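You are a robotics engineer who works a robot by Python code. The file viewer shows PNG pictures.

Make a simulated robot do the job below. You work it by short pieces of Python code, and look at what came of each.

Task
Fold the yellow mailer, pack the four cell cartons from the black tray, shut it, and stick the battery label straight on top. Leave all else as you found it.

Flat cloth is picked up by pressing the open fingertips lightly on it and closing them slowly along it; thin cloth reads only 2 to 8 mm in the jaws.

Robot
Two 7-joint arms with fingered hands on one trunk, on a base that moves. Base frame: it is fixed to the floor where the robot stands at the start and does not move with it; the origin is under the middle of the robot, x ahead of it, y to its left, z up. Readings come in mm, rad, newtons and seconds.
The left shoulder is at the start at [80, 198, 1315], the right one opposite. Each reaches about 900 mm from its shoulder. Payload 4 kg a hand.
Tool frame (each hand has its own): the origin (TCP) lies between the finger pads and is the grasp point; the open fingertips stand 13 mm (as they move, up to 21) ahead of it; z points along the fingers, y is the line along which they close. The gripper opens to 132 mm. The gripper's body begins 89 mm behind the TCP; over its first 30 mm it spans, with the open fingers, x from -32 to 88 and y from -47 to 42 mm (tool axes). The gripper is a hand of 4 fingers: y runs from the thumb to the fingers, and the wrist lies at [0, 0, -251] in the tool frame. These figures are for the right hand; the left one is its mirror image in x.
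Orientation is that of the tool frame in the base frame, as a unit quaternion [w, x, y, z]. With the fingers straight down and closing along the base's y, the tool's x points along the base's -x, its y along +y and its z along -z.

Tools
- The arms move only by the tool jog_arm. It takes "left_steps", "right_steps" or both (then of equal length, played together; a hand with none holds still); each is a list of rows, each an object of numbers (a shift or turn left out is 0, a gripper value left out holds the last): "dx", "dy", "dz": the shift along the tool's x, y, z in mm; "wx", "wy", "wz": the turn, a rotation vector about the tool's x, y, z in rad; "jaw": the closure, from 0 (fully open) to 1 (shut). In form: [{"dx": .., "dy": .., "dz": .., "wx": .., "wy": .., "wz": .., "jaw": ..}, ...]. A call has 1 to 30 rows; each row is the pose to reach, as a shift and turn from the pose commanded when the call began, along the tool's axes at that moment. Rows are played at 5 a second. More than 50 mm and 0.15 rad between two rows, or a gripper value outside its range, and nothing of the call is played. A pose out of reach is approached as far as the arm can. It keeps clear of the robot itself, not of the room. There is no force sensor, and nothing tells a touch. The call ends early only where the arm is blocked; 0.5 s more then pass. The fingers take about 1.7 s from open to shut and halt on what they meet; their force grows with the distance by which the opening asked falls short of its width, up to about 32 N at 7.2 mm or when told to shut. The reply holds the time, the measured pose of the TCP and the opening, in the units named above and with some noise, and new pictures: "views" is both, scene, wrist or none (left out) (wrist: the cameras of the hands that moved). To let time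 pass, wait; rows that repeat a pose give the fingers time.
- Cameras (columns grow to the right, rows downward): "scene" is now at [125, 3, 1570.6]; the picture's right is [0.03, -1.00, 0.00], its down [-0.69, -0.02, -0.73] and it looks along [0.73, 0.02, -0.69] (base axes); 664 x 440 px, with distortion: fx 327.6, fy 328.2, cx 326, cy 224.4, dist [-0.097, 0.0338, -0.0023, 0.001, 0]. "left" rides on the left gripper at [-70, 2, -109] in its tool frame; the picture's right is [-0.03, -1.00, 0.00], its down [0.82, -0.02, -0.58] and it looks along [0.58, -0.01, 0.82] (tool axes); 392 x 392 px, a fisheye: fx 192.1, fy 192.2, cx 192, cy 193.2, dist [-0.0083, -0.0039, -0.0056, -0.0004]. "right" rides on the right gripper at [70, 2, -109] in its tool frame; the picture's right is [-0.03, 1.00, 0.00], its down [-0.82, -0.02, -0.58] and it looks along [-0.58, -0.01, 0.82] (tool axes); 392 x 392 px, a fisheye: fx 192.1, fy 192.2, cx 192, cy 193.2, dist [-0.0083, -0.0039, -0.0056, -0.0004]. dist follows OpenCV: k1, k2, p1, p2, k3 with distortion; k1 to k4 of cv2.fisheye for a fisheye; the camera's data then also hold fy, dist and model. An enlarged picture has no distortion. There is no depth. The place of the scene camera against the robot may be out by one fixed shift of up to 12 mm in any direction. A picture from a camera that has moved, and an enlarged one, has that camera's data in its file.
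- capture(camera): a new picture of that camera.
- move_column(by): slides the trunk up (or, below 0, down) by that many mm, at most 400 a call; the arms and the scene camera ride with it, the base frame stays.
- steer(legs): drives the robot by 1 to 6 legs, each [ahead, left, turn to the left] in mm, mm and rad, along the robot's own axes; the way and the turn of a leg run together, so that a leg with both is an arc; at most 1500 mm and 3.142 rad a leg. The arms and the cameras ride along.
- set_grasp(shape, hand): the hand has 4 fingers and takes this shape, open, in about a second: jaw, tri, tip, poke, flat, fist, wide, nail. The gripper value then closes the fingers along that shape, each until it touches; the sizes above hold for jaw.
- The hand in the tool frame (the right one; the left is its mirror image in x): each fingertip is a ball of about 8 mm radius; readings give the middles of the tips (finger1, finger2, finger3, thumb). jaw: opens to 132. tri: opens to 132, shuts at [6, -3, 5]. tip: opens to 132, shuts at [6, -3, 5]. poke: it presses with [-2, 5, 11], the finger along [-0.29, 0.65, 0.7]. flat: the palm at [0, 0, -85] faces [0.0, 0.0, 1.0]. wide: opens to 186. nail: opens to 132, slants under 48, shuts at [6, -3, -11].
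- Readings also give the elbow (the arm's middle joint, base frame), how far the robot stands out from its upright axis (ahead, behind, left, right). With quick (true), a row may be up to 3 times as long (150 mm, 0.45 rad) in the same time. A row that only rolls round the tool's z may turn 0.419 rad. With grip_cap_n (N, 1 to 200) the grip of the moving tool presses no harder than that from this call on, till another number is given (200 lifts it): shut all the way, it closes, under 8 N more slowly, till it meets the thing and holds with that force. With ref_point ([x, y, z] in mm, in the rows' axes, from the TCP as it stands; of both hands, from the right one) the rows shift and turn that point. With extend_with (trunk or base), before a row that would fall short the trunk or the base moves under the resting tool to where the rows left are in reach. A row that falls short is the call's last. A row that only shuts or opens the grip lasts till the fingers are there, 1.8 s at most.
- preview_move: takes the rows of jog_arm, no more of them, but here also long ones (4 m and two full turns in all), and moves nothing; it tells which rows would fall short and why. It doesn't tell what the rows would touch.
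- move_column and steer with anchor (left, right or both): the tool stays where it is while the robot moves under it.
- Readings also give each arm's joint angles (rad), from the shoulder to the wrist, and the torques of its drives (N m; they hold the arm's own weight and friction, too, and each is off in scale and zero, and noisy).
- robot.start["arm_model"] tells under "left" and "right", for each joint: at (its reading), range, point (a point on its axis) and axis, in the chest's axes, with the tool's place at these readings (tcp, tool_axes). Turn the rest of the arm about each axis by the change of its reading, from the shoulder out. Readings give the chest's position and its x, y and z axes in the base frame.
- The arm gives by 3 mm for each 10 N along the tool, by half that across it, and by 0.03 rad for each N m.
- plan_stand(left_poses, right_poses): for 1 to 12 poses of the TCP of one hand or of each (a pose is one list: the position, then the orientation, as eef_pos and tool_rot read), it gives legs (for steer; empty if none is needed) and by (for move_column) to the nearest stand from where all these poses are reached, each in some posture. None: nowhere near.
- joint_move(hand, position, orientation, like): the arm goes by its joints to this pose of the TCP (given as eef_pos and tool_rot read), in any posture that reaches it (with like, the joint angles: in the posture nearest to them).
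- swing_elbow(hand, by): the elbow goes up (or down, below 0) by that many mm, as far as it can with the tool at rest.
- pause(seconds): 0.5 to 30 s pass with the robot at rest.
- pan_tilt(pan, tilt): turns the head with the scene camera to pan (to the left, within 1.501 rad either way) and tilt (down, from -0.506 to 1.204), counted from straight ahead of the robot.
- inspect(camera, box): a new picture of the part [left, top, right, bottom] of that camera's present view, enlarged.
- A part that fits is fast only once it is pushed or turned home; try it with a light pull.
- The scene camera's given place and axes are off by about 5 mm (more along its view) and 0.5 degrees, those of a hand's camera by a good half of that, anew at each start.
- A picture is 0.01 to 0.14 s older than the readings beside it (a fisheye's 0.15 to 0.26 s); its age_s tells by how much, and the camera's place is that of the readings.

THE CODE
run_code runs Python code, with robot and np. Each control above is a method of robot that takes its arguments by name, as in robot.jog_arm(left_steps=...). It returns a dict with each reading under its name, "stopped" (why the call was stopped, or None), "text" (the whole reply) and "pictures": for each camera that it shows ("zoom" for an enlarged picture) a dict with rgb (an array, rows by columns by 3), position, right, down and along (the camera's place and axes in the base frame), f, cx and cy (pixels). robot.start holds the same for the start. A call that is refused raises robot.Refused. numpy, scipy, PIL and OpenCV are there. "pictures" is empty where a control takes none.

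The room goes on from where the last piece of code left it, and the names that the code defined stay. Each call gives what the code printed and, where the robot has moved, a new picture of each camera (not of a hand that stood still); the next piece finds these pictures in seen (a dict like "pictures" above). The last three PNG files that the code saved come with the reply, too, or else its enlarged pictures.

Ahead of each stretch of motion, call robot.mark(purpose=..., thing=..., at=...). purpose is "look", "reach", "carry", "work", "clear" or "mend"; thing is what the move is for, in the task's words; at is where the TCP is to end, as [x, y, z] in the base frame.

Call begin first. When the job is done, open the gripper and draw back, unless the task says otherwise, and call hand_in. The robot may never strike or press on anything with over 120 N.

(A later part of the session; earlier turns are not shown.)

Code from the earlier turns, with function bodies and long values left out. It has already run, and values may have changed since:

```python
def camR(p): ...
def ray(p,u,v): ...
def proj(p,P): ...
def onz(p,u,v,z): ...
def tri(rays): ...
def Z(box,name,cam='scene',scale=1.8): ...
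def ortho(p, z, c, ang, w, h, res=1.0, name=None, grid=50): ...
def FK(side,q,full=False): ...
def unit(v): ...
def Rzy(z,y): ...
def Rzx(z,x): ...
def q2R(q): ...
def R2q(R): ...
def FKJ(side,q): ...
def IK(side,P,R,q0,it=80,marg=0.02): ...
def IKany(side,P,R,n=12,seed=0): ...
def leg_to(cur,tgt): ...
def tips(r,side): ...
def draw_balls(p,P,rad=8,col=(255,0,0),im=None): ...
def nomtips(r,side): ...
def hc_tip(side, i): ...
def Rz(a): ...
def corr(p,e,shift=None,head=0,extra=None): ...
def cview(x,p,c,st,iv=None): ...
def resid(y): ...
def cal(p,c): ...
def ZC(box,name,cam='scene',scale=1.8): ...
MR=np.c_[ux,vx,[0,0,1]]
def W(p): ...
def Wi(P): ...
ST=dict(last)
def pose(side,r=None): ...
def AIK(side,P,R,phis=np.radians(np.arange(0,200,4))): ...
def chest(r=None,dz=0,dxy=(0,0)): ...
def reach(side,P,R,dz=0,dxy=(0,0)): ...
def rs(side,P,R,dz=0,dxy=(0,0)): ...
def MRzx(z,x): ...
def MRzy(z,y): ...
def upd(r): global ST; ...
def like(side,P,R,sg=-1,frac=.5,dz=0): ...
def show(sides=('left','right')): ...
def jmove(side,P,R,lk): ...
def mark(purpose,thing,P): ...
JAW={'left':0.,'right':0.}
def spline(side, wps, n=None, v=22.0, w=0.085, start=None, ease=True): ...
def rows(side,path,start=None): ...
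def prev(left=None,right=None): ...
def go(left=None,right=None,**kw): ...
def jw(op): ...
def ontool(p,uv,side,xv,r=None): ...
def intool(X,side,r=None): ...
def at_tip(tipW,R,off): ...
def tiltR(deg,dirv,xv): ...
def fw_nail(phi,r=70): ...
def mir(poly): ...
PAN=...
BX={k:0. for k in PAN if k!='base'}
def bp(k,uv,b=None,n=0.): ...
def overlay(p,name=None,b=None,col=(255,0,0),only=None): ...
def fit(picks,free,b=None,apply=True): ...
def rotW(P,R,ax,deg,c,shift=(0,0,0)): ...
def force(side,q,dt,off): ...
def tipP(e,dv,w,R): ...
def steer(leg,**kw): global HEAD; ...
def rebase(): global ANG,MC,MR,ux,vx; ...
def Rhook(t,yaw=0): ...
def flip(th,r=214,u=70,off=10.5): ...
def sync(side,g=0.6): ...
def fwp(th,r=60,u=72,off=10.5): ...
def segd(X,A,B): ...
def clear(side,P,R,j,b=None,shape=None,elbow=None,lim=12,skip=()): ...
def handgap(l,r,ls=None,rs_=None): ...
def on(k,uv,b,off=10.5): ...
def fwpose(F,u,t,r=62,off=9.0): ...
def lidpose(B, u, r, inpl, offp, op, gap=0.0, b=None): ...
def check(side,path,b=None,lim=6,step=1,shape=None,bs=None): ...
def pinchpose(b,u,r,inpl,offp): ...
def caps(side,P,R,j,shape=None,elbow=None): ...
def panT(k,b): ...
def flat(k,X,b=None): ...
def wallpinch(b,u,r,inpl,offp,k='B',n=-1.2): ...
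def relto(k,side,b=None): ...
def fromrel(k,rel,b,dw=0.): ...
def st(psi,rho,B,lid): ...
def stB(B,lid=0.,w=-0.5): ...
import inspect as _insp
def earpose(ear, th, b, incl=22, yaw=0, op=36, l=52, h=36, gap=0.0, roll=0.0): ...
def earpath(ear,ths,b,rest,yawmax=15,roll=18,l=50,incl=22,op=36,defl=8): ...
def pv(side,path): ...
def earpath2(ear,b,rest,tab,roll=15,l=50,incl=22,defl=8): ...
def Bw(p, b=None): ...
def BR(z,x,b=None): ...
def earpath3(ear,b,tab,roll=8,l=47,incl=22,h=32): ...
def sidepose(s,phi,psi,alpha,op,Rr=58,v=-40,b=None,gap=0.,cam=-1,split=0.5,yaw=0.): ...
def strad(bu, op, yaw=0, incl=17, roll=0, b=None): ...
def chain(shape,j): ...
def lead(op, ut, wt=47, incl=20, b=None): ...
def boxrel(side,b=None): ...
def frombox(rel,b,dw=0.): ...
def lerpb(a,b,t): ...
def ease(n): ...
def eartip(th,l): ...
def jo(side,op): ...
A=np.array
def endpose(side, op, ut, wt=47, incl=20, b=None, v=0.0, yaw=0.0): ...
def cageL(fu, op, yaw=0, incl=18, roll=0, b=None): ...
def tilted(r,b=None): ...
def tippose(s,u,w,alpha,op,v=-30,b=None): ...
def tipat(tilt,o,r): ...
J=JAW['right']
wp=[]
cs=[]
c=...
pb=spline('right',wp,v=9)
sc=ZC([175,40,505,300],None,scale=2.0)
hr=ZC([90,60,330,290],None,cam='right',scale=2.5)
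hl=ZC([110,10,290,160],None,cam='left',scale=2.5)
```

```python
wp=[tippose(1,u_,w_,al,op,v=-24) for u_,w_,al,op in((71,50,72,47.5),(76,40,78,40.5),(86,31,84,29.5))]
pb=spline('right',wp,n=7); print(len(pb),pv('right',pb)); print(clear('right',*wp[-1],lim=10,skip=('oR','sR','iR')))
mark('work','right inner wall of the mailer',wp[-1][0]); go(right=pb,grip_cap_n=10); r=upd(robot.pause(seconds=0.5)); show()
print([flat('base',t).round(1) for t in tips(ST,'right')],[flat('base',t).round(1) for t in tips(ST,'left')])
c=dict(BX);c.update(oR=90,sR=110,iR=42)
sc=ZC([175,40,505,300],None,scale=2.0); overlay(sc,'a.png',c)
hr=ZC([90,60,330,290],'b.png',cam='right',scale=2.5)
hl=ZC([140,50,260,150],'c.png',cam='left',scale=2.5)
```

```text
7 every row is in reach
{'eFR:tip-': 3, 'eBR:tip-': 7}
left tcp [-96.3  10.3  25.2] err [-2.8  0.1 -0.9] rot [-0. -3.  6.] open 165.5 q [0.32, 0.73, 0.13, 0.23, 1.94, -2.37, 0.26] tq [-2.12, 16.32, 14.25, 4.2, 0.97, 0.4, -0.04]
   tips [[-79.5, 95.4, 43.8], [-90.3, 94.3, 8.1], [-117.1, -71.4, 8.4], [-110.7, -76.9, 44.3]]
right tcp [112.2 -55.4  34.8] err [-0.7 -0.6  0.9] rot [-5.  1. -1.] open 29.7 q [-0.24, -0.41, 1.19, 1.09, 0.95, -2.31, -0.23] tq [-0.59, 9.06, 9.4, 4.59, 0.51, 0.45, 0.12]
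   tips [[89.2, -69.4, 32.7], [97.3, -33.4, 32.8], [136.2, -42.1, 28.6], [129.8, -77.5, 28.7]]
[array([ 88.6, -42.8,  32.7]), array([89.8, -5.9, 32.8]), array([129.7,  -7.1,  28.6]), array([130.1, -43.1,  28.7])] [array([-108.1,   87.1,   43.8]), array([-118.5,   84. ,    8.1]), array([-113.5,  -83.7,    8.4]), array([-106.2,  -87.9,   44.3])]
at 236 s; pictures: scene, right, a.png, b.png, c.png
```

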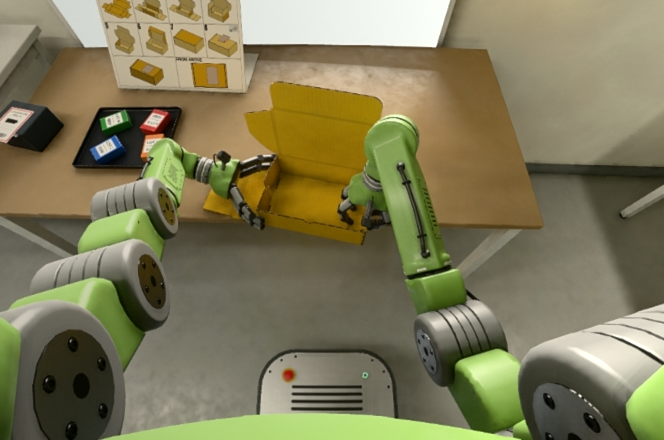

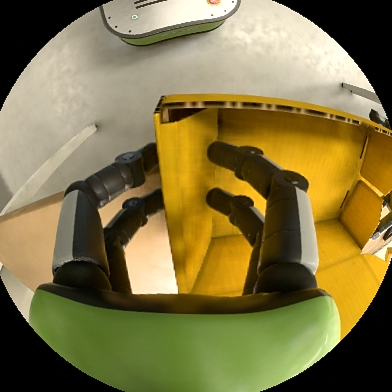

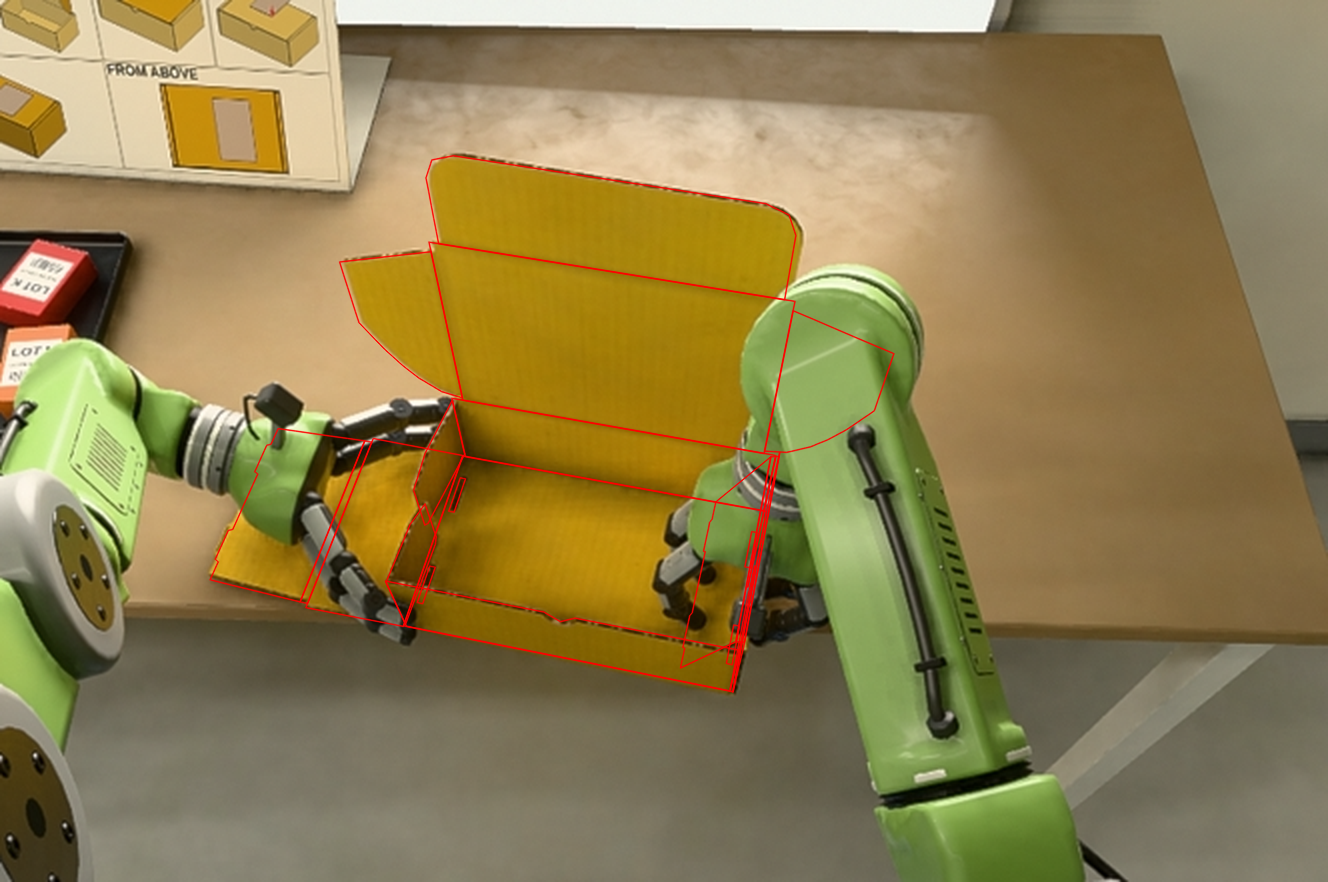

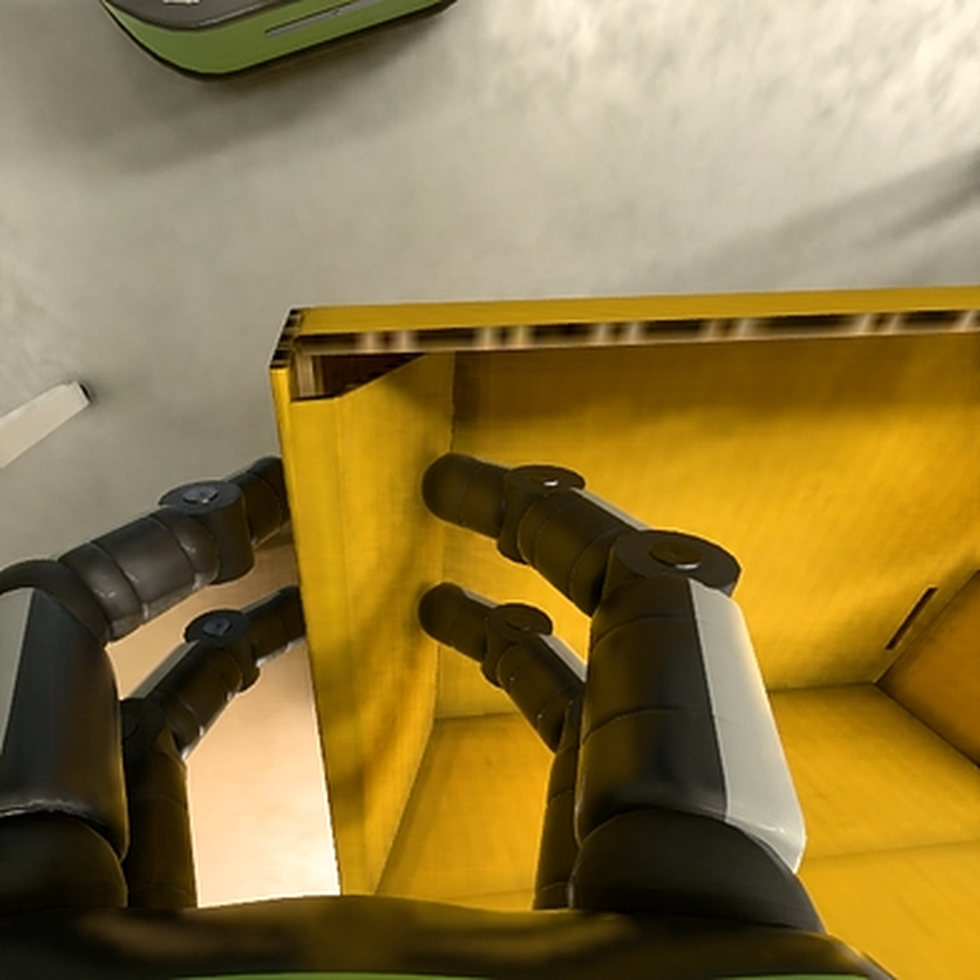

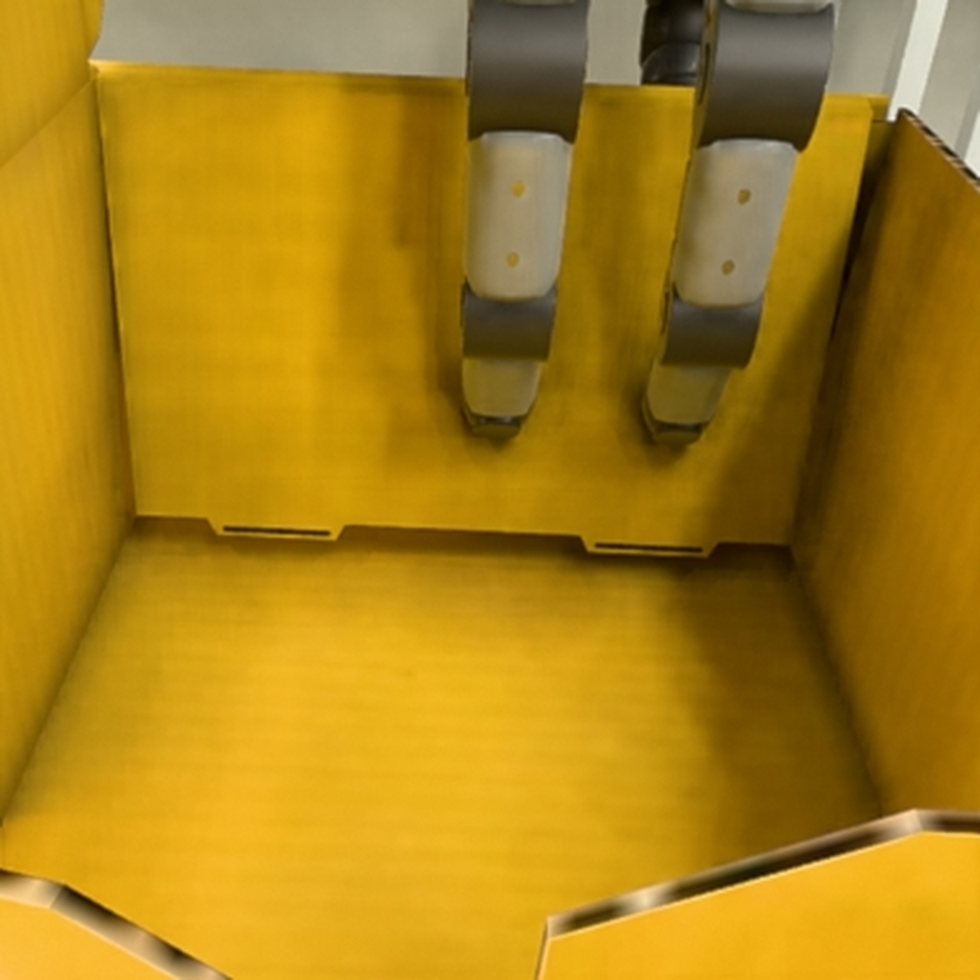

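```python
show()
print(BX)
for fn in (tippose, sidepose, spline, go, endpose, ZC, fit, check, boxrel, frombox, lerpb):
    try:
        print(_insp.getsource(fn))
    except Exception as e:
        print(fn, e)
sc=ZC([175,40,505,300],'a.png',scale=2.0)
lc=ZC([100,20,300,190],'b.png',cam='left')
rc=robot.capture(camera='right')
from PIL import Image
Image.fromarray(rc['pictures']['right']['rgb']).resize((784,784)).save('c.png')
```

```text
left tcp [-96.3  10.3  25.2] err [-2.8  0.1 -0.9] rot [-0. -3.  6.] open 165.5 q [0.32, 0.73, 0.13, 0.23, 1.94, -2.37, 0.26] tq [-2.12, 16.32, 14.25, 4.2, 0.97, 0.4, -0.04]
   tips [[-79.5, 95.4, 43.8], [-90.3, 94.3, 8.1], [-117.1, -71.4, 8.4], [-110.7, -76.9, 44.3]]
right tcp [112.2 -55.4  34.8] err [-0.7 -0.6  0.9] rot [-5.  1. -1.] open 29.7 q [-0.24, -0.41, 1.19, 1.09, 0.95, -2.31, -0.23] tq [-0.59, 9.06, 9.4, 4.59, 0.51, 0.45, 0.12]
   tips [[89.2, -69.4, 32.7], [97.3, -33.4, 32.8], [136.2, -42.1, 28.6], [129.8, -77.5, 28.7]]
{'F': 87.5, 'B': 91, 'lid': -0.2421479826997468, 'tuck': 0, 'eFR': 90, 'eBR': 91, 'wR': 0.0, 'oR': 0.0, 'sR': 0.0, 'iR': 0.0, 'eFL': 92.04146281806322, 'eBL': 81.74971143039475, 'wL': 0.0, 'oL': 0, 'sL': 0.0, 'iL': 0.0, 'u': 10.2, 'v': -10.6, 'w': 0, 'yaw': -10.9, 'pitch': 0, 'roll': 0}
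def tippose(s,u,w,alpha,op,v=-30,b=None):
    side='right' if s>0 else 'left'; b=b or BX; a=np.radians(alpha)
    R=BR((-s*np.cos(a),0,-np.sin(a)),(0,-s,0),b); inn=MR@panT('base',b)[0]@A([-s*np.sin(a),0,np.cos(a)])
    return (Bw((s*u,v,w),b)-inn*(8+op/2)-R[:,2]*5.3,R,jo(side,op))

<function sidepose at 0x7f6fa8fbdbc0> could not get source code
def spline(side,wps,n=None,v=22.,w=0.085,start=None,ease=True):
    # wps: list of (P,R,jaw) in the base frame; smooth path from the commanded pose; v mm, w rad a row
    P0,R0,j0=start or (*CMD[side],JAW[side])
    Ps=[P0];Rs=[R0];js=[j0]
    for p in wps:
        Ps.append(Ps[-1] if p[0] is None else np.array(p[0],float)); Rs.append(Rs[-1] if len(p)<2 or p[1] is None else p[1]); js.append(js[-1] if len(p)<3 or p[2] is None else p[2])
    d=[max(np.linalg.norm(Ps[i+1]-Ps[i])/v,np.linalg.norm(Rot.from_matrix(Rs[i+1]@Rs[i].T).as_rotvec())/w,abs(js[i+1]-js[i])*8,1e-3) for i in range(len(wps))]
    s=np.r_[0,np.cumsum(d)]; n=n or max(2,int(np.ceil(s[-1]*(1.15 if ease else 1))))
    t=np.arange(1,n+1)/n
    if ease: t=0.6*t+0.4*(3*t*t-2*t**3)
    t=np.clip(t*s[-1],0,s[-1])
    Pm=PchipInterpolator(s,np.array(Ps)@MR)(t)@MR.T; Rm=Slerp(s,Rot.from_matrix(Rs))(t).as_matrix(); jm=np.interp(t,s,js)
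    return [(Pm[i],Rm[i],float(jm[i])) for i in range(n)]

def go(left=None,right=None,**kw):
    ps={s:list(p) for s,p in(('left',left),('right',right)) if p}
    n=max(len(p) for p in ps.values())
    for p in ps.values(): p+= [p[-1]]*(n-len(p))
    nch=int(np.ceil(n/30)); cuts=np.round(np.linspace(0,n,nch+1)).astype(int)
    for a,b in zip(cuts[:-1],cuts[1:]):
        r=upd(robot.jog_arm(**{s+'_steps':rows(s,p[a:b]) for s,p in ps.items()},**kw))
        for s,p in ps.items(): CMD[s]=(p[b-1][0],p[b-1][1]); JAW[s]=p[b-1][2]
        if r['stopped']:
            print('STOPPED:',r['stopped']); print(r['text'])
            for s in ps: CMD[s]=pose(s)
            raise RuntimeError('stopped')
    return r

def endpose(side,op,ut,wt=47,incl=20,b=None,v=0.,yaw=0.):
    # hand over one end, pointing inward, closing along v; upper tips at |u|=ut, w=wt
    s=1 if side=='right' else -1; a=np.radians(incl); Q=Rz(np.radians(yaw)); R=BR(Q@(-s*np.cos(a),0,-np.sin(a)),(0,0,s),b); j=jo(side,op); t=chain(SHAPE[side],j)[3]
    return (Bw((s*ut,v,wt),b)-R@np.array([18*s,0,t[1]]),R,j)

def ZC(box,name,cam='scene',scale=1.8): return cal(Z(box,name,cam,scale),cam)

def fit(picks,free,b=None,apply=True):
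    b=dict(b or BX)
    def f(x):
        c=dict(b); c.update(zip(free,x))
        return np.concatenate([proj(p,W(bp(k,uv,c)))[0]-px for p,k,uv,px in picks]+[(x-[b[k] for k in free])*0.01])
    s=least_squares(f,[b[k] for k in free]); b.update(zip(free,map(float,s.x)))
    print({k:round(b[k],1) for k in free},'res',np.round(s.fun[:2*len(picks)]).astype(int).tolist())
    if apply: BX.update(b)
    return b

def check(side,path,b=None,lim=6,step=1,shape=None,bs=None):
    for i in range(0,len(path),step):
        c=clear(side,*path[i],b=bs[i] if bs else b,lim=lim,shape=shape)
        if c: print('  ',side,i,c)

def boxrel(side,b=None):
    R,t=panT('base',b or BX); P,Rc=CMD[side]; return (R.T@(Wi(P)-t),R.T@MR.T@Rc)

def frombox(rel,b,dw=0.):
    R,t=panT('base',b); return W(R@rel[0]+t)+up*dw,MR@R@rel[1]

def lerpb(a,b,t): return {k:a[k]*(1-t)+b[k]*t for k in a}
at 236 s; pictures: a.png, b.png, c.png
```

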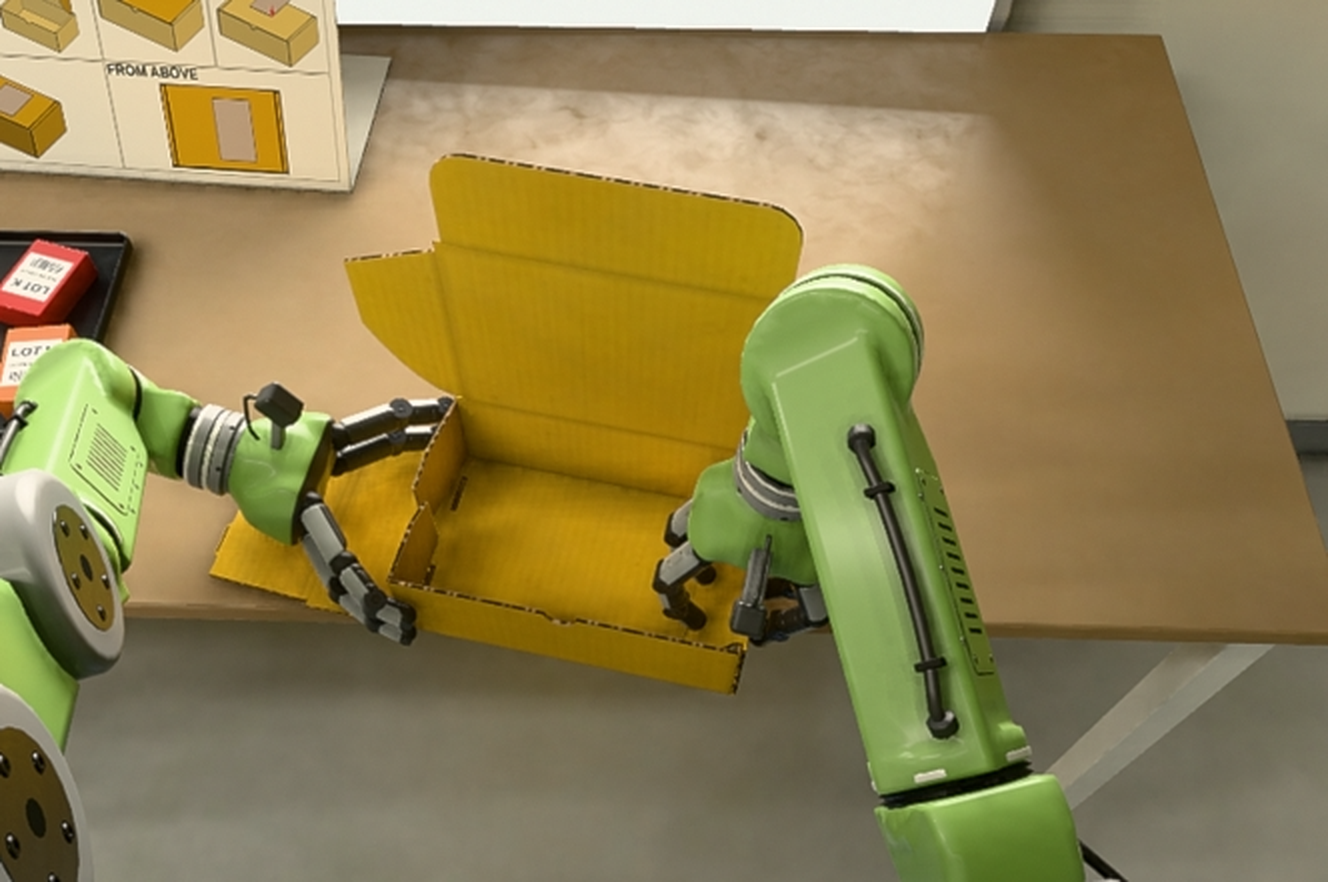

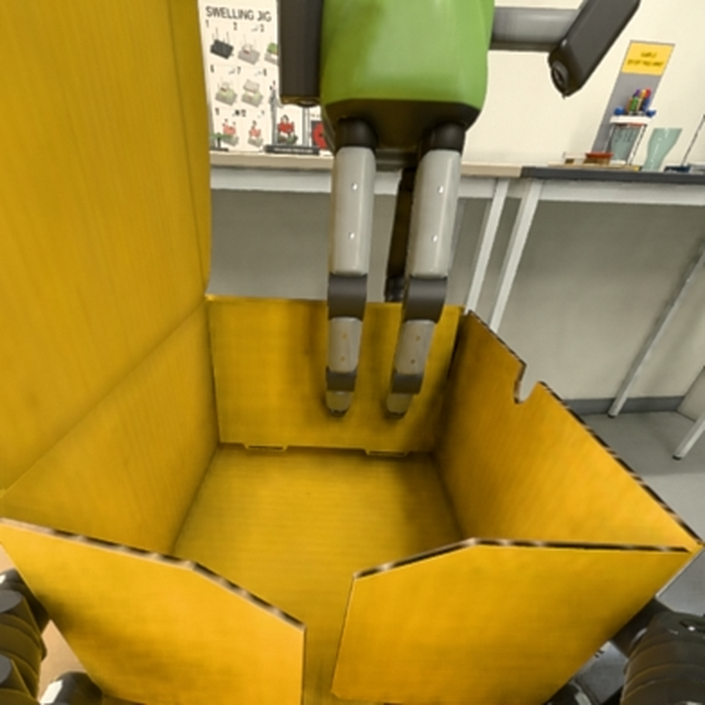

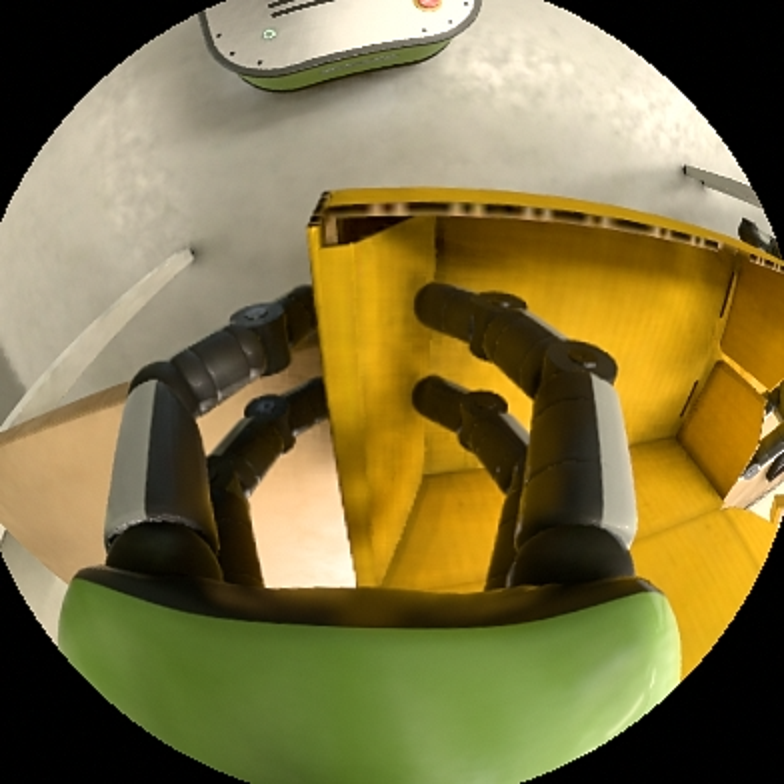

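```python
wp=[tippose(1,98,25,88,17,v=-24),tippose(1,105,24,90,9,v=-24)]
mark('work','right inner wall of the mailer',wp[-1][0])
go(right=spline('right',wp,n=6),grip_cap_n=14)
show()
lc=ZC([140,50,260,150],'b.png',cam='left')
rc=robot.capture(camera='right')
Image.fromarray(rc['pictures']['right']['rgb']).resize((784,784)).save('c.png')
```

```text
left tcp [-95.2  10.7  23.7] err [-1.7  0.6 -2.4] rot [-2. -3.  4.] open 165.5 q [0.32, 0.73, 0.13, 0.24, 1.94, -2.36, 0.26] tq [-0.08, 18.75, 15.18, 4.35, 0.88, 0.21, -0.03]
   tips [[-78.3, 95.8, 42.1], [-89.1, 94.6, 6.4], [-116.2, -70.9, 7.1], [-109.8, -76.4, 43.0]]
right tcp [118.4 -55.1  32.2] err [-2.6  1.3  2.9] rot [-0.  8. -3.] open 27.7 q [-0.28, -0.37, 1.2, 1.04, 0.89, -2.36, -0.18] tq [2.5, 4.42, 5.32, 2.32, -1.26, -1.13, 0.06]
   tips [[99.2, -69.8, 30.4], [106.0, -33.9, 29.6], [139.3, -40.5, 29.5], [132.0, -77.0, 29.3]]
at 237 s; pictures: scene, right, b.png, c.png
```

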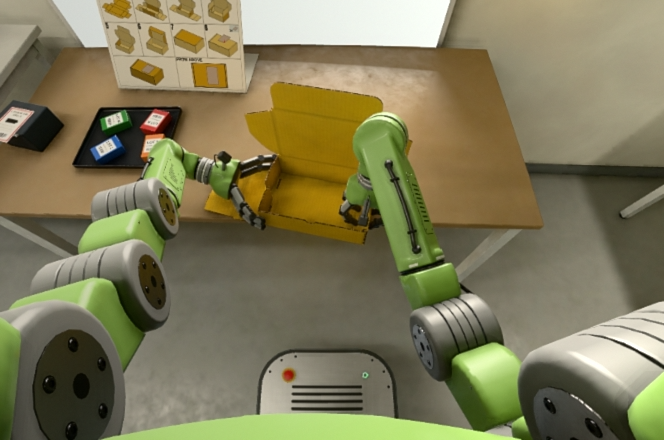

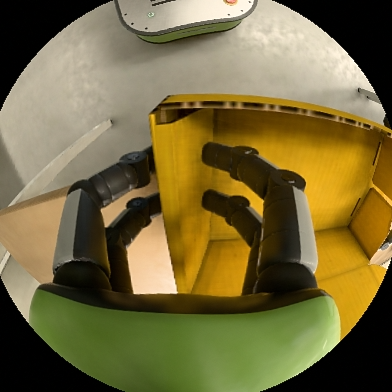

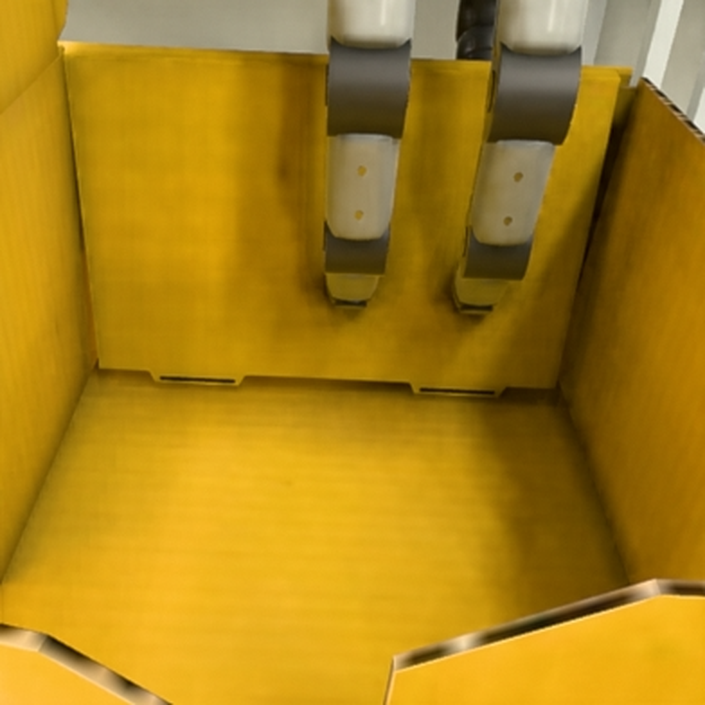

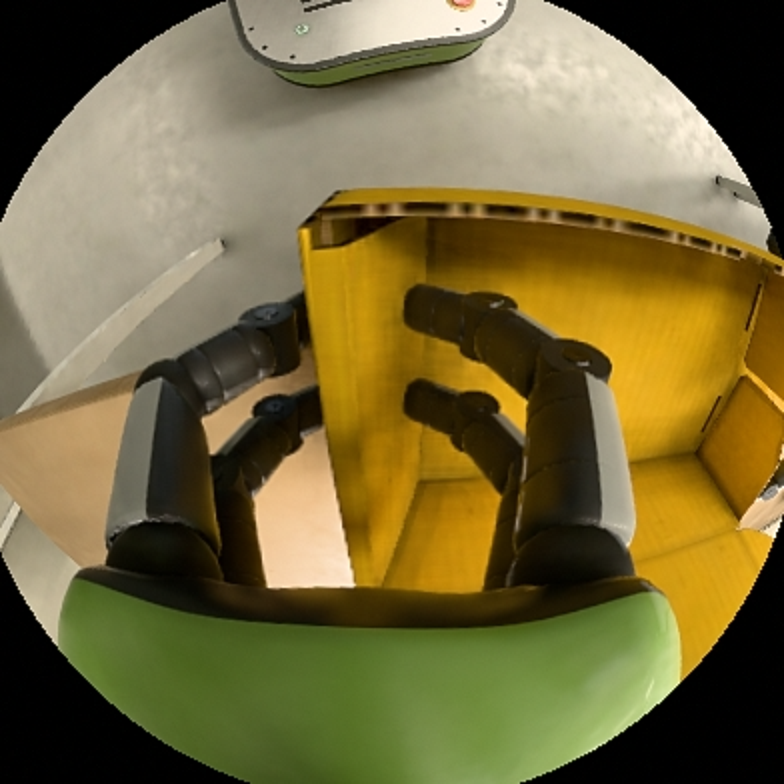

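```python
r=upd(robot.pause(seconds=0.5)); show()
print(r['text'])
lc=ZC([140,50,260,150],'b.png',cam='left')
rz=ZC([120,80,260,320],'c.png',cam='right')
```

```text
left tcp [-95.2  10.7  23.9] err [-1.7  0.6 -2.2] rot [-2. -3.  4.] open 165.5 q [0.32, 0.73, 0.13, 0.24, 1.94, -2.36, 0.26] tq [-0.03, 18.31, 15.54, 4.54, 0.86, 0.25, -0.04]
   tips [[-78.3, 95.8, 42.3], [-89.1, 94.6, 6.6], [-116.2, -70.9, 7.3], [-109.8, -76.4, 43.2]]
right tcp [118.7 -55.1  32.2] err [-2.3  1.2  2.9] rot [ 0. 10. -3.] open 28.1 q [-0.28, -0.37, 1.2, 1.04, 0.89, -2.36, -0.18] tq [2.07, 5.0, 5.4, 2.23, -1.21, -1.1, 0.12]
   tips [[99.5, -69.9, 30.4], [106.3, -34.0, 29.6], [139.6, -40.6, 29.5], [132.3, -77.1, 29.3]]
time_s: 237.6
left_eef_pos: [669.0, -360.1, 766.9]
left_tool_rot: [0.446, 0.531, 0.602, -0.395]
left_gripper_width: 165.5
left_shape: wide
left_fingertips: [[-18.6, 86.7, -2.5], [18.6, 83.9, -2.2], [18.2, -83.9, -2.4], [-18.2, -88.3, -5.9]]
left_joint angles: [0.321, 0.731, 0.129, 0.236, 1.941, -2.363, 0.255]
left_joint torques: [-0.03, 18.31, 15.54, 4.54, 0.86, 0.25, -0.04]
left_elbow: [431.8, -275.6, 1013.1]
right_eef_pos: [666.1, -583.9, 775.2]
right_tool_rot: [-0.001, -0.046, 0.999, 0.005]
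right_gripper_width: 28.1
right_shape: jaw
right_fingertips: [[18.2, 16.0, 2.0], [-18.4, 16.2, 2.7], [-18.3, -17.7, 2.5], [18.9, -17.6, 2.8]]
right_joint angles: [-0.281, -0.372, 1.196, 1.038, 0.892, -2.36, -0.185]
right_joint torques: [2.07, 5.0, 5.4, 2.23, -1.21, -1.1, 0.12]
right_elbow: [416.0, -757.3, 975.4]
trunk travel left (down, up): [-630.0, 210.0]
robot x, y, heading: [203.0, -642.5, 0.307]
stands out: [628.0, 275.0, 417.0, 281.0]
chest position: [208.1, -641.1, 1218.9]
chest axes: [[0.9509, 0.3094, -0.0018], [-0.3094, 0.9509, -0.0013], [0.0013, 0.0018, 1.0]]
head pan, tilt: [-0.002, 1.1]
at 238 s; pictures: scene, b.png, c.png
```

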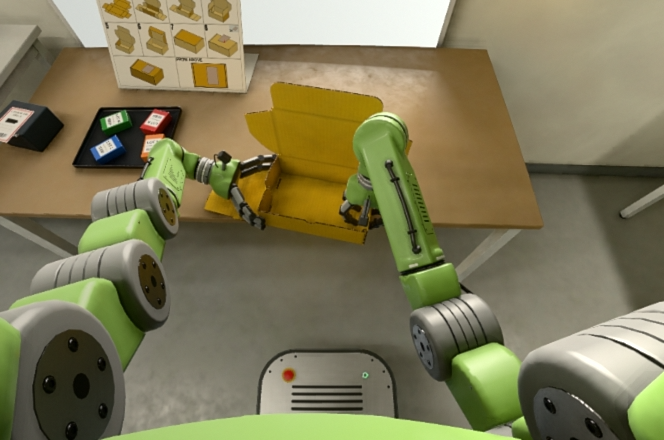

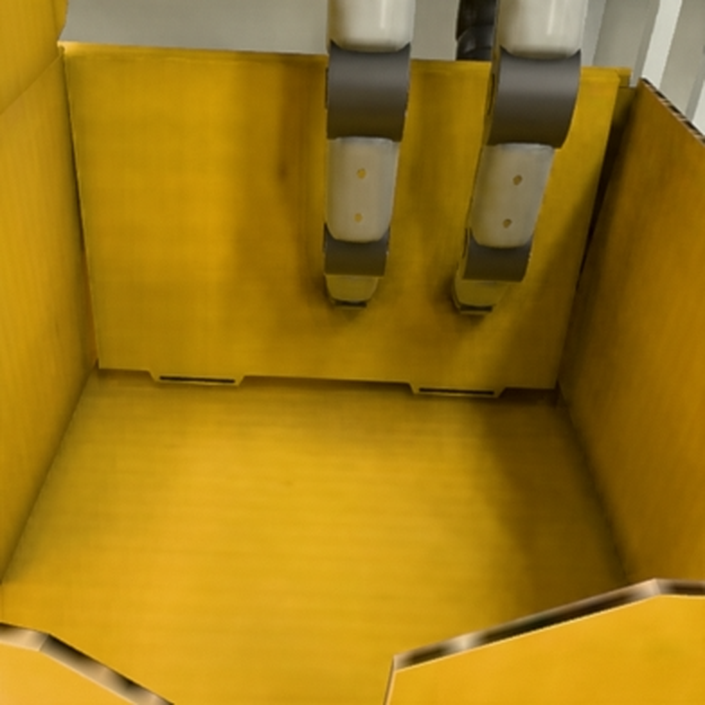

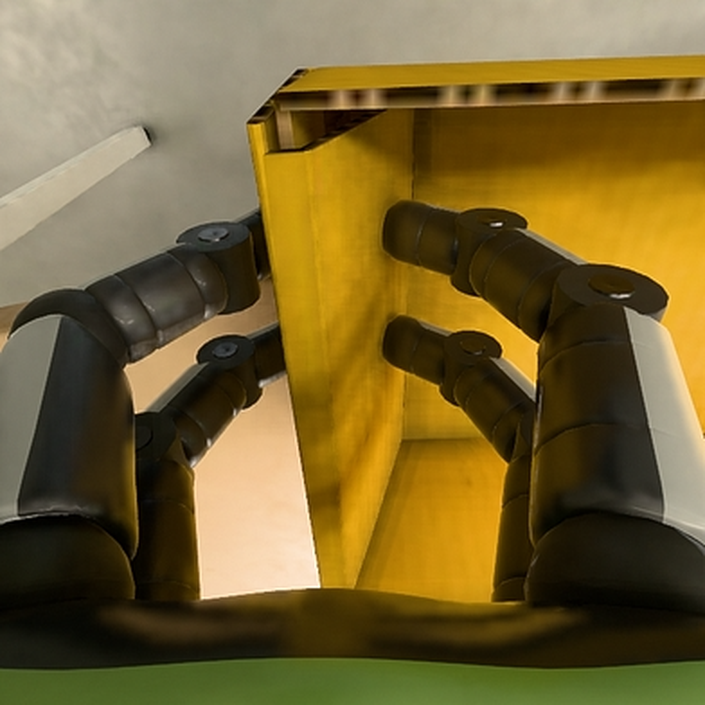

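```python
lc=ZC([160,90,200,115],'a.png',cam='left')
lc2=ZC([198,92,238,117],'b.png',cam='left')
lc=ZC([140,50,260,150],None,cam='left')
b=dict(BX,oR=90,sR=90,iR=75)
overlay(lc,'c.png',b)
print([ (k,np.round(flat('base',t),1)) for k,t in enumerate(tips(ST,'right'))])
print(PAN.keys())
```

```text
[(0, array([ 98.9, -41.4,  30.4])), (1, array([98.8, -4.8, 29.6])), (2, array([132.7,  -5. ,  29.5])), (3, array([132.5, -42.2,  29.3]))]
dict_keys(['base', 'F', 'B', 'lid', 'tuck', 'eFR', 'eBR', 'wR', 'oR', 'sR', 'iR', 'eFL', 'eBL', 'wL', 'oL', 'sL', 'iL'])
at 238 s; pictures: a.png, b.png, c.png
```

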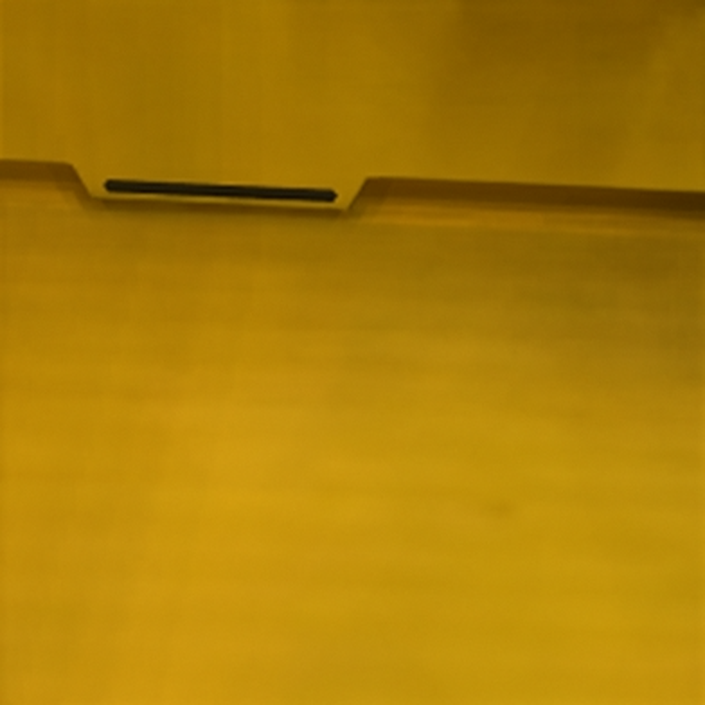

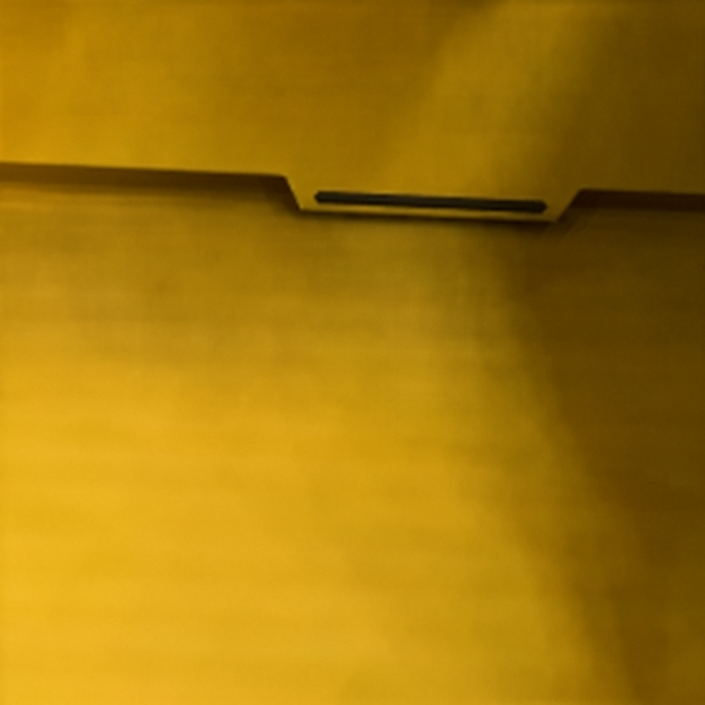

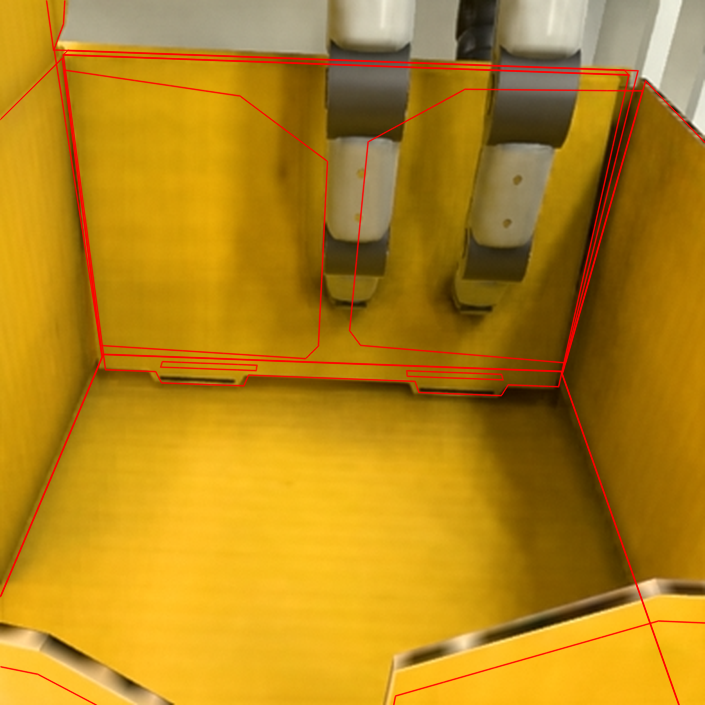

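```python
P,R,j=tippose(1,105.3,28,90,9,v=-24)
mark('work','right inner wall of the mailer',P)
go(right=[(P,R,JAW['right']),(P,R,1.0),(P,R,1.0)],grip_cap_n=26)
show(); print(ST['right_fingertips'])
print([ (k,np.round(flat('base',t),1).tolist()) for k,t in enumerate(tips(ST,'right'))])
lc=ZC([140,50,260,150],'b.png',cam='left')
rz=ZC([120,80,260,320],'c.png',cam='right')
```

```text
left tcp [-96.1  10.6  23.8] err [-2.5  0.5 -2.3] rot [ 1. -1.  7.] open 165.4 q [0.32, 0.73, 0.13, 0.23, 1.94, -2.37, 0.26] tq [-2.08, 17.05, 14.1, 4.34, 0.88, 0.11, -0.12]
   tips [[-79.8, 95.6, 41.7], [-90.3, 93.6, 7.2], [-115.8, -70.2, 7.1], [-110.3, -76.6, 42.9]]
right tcp [123.5 -56.3  31.1] err [ 2.1  0.1 -2.2] rot [-9. -2. -3.] open 23.0 q [-0.28, -0.38, 1.2, 1.03, 0.89, -2.37, -0.18] tq [-0.45, 10.66, 10.44, 5.52, 0.5, 0.47, 0.03]
   tips [[111.7, -71.5, 31.2], [118.5, -36.8, 31.0], [138.3, -41.1, 29.8], [130.3, -76.8, 29.6]]
[[17.1, 8.6, 0.0], [-18.2, 8.6, -0.1], [-17.8, -11.6, 1.2], [18.8, -10.6, 1.7]]
[(0, [111.2, -40.6, 31.2]), (1, [111.3, -5.3, 31.0]), (2, [131.5, -5.7, 29.8]), (3, [130.4, -42.3, 29.6])]
at 240 s; pictures: scene, right, b.png, c.png
```

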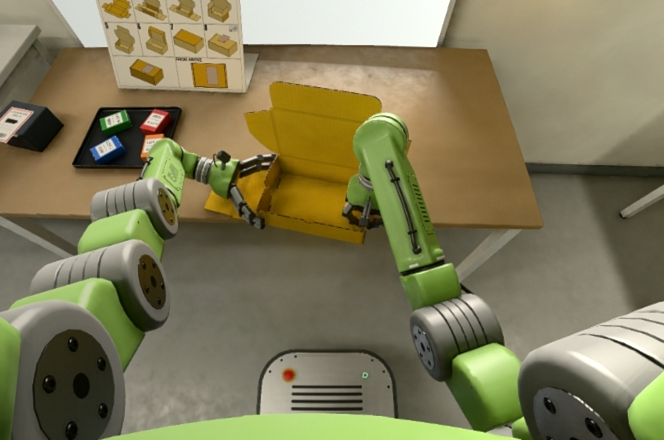

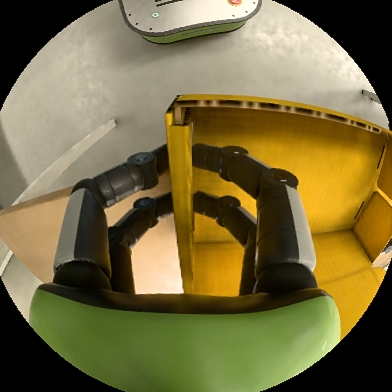

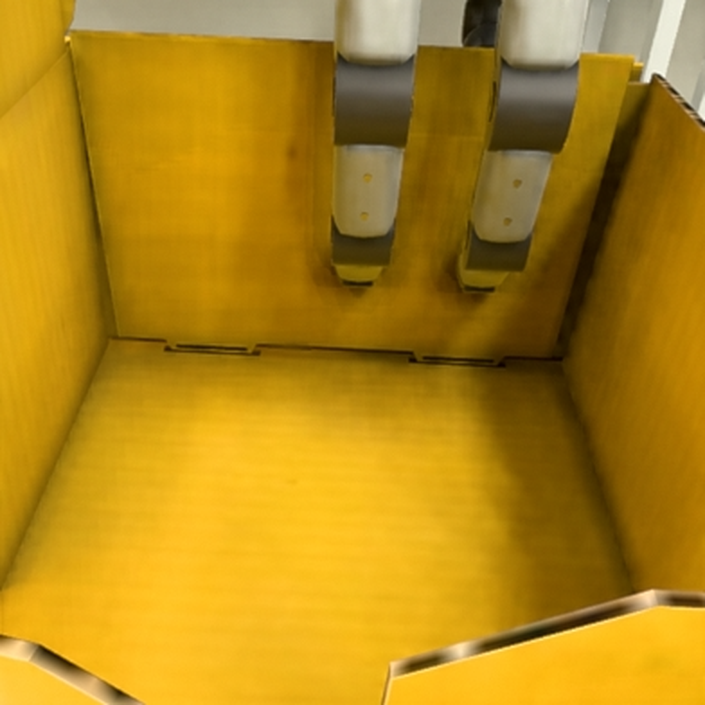

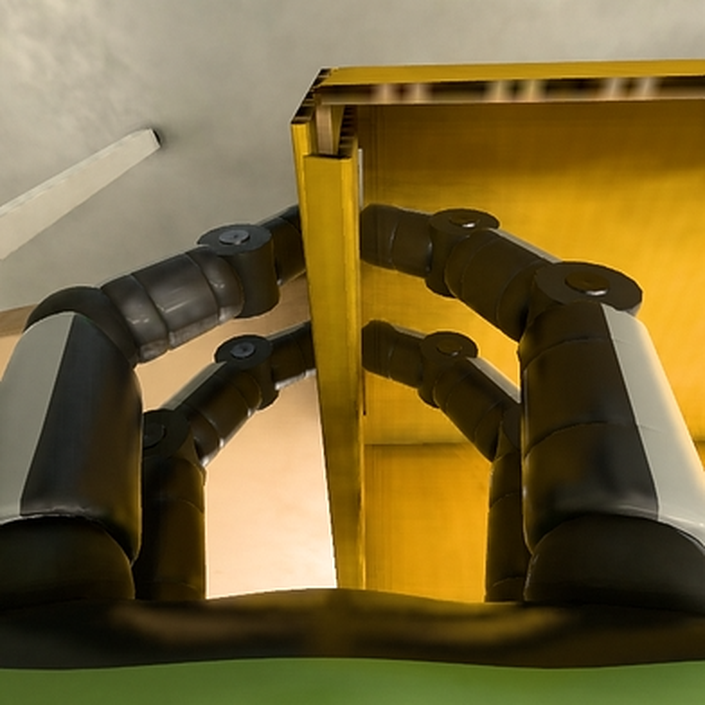

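```python
lc=ZC([160,85,200,110],'a.png',cam='left')
lc2=ZC([198,87,238,112],'b.png',cam='left')
lc=ZC([140,50,260,150],None,cam='left')
b=dict(BX,oR=90,sR=90,iR=90)
overlay(lc,'c.png',b)
```

```text
at 242 s; pictures: a.png, b.png, c.png
```

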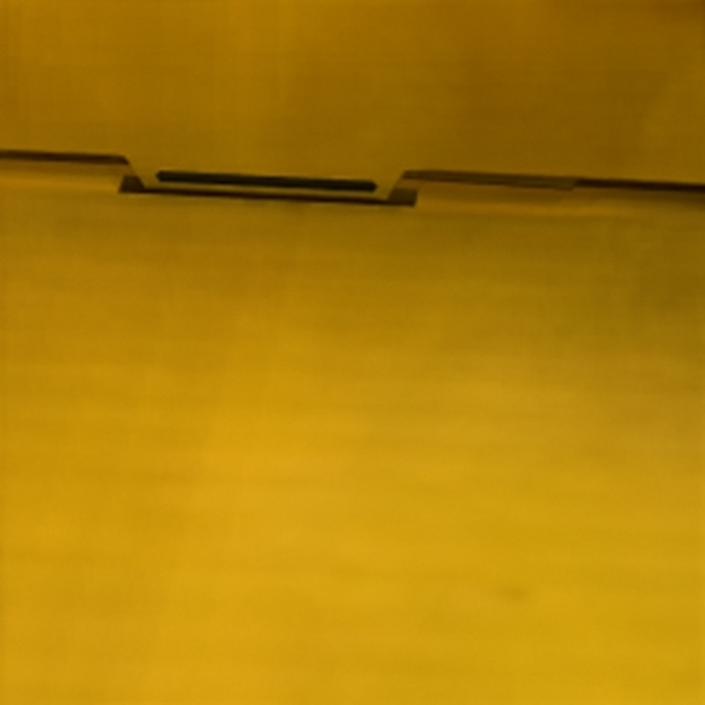

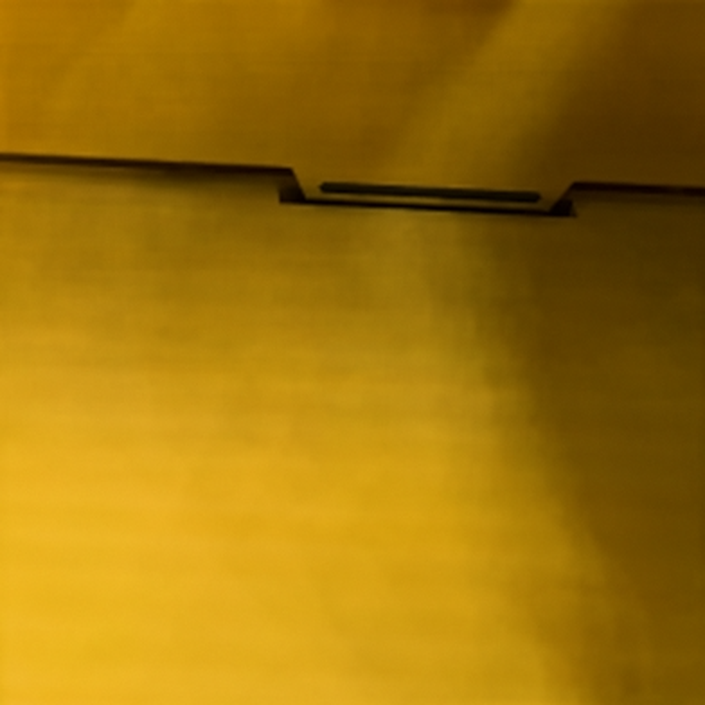

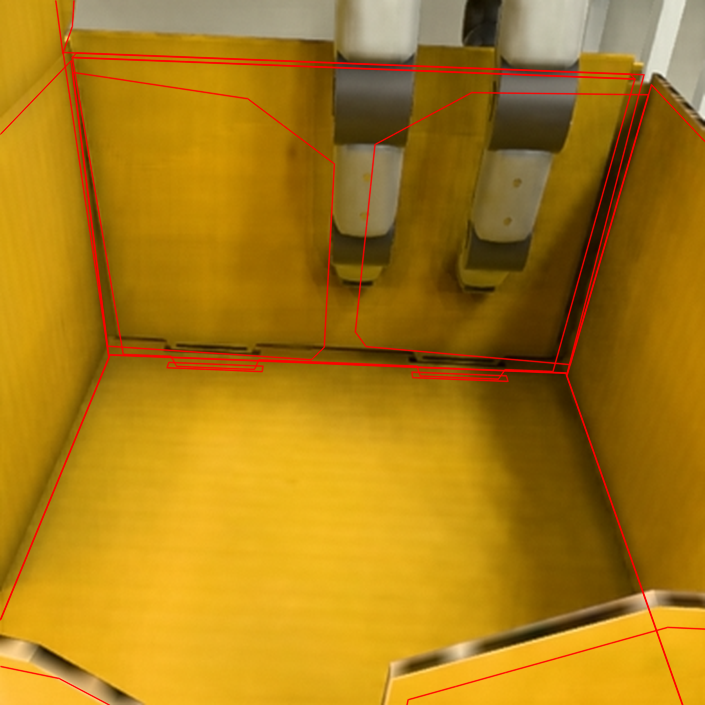

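```python
B2=dict(BX,u=30,v=-4,yaw=6,oR=90,sR=90,iR=90)
for args in [(0,0,14),(3,0,15),(30,0,24),(90,0,46),(90,45,57),(90,120,66)]:
    (P,R,j),bb=sidepose(-1,*args,58,v=-60 if args[0]<10 else -30,b=B2,yaw=8 if args[0]<10 else 0,gap=7)
    print(args,np.round(flat('base',Wi(P),B2),1) if False else np.round(Wi(P),1),np.round(MR.T@R[:,2],2),np.round(MR.T@R[:,0],2),round(j,3),{k:bb[k] for k in('oL','sL','iL')})
```

```text
(s, phi, psi, alpha, op, Rr=58, v=-40, b=None, gap=0.0, cam=-1, split=0.5, yaw=0.0)
(0, 0, 14) [-228.3  -93.5  -68.4] [ 0.9  0.2 -0.2] [-0.2  1.   0. ] 0.688 {'oL': 0, 'sL': 0.0, 'iL': 0.0}
(3, 0, 15) [-230.4  -93.8  -60.2] [ 0.9  0.2 -0.3] [-0.2  1.   0. ] 0.688 {'oL': 3, 'sL': 0.0, 'iL': 0.0}
(30, 0, 24) [-232.7  -61.8   12.2] [ 0.9  0.1 -0.4] [-0.1  1.   0. ] 0.688 {'oL': 30, 'sL': 0.0, 'iL': 0.0}
(90, 0, 46) [-133.4  -51.3  109.9] [ 0.7  0.1 -0.7] [-0.1  1.   0. ] 0.688 {'oL': 90, 'sL': 0.0, 'iL': 0.0}
(90, 45, 57) [-93.4 -47.1 112.2] [ 0.5  0.1 -0.8] [-0.1  1.   0. ] 0.688 {'oL': 90, 'sL': 22.5, 'iL': 22.5}
(90, 120, 66) [-64.4 -44.1  55.2] [ 0.4  0.  -0.9] [-0.1  1.   0. ] 0.688 {'oL': 90, 'sL': 60.0, 'iL': 60.0}
at 242 s; pictures: none, as the robot has not moved
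```

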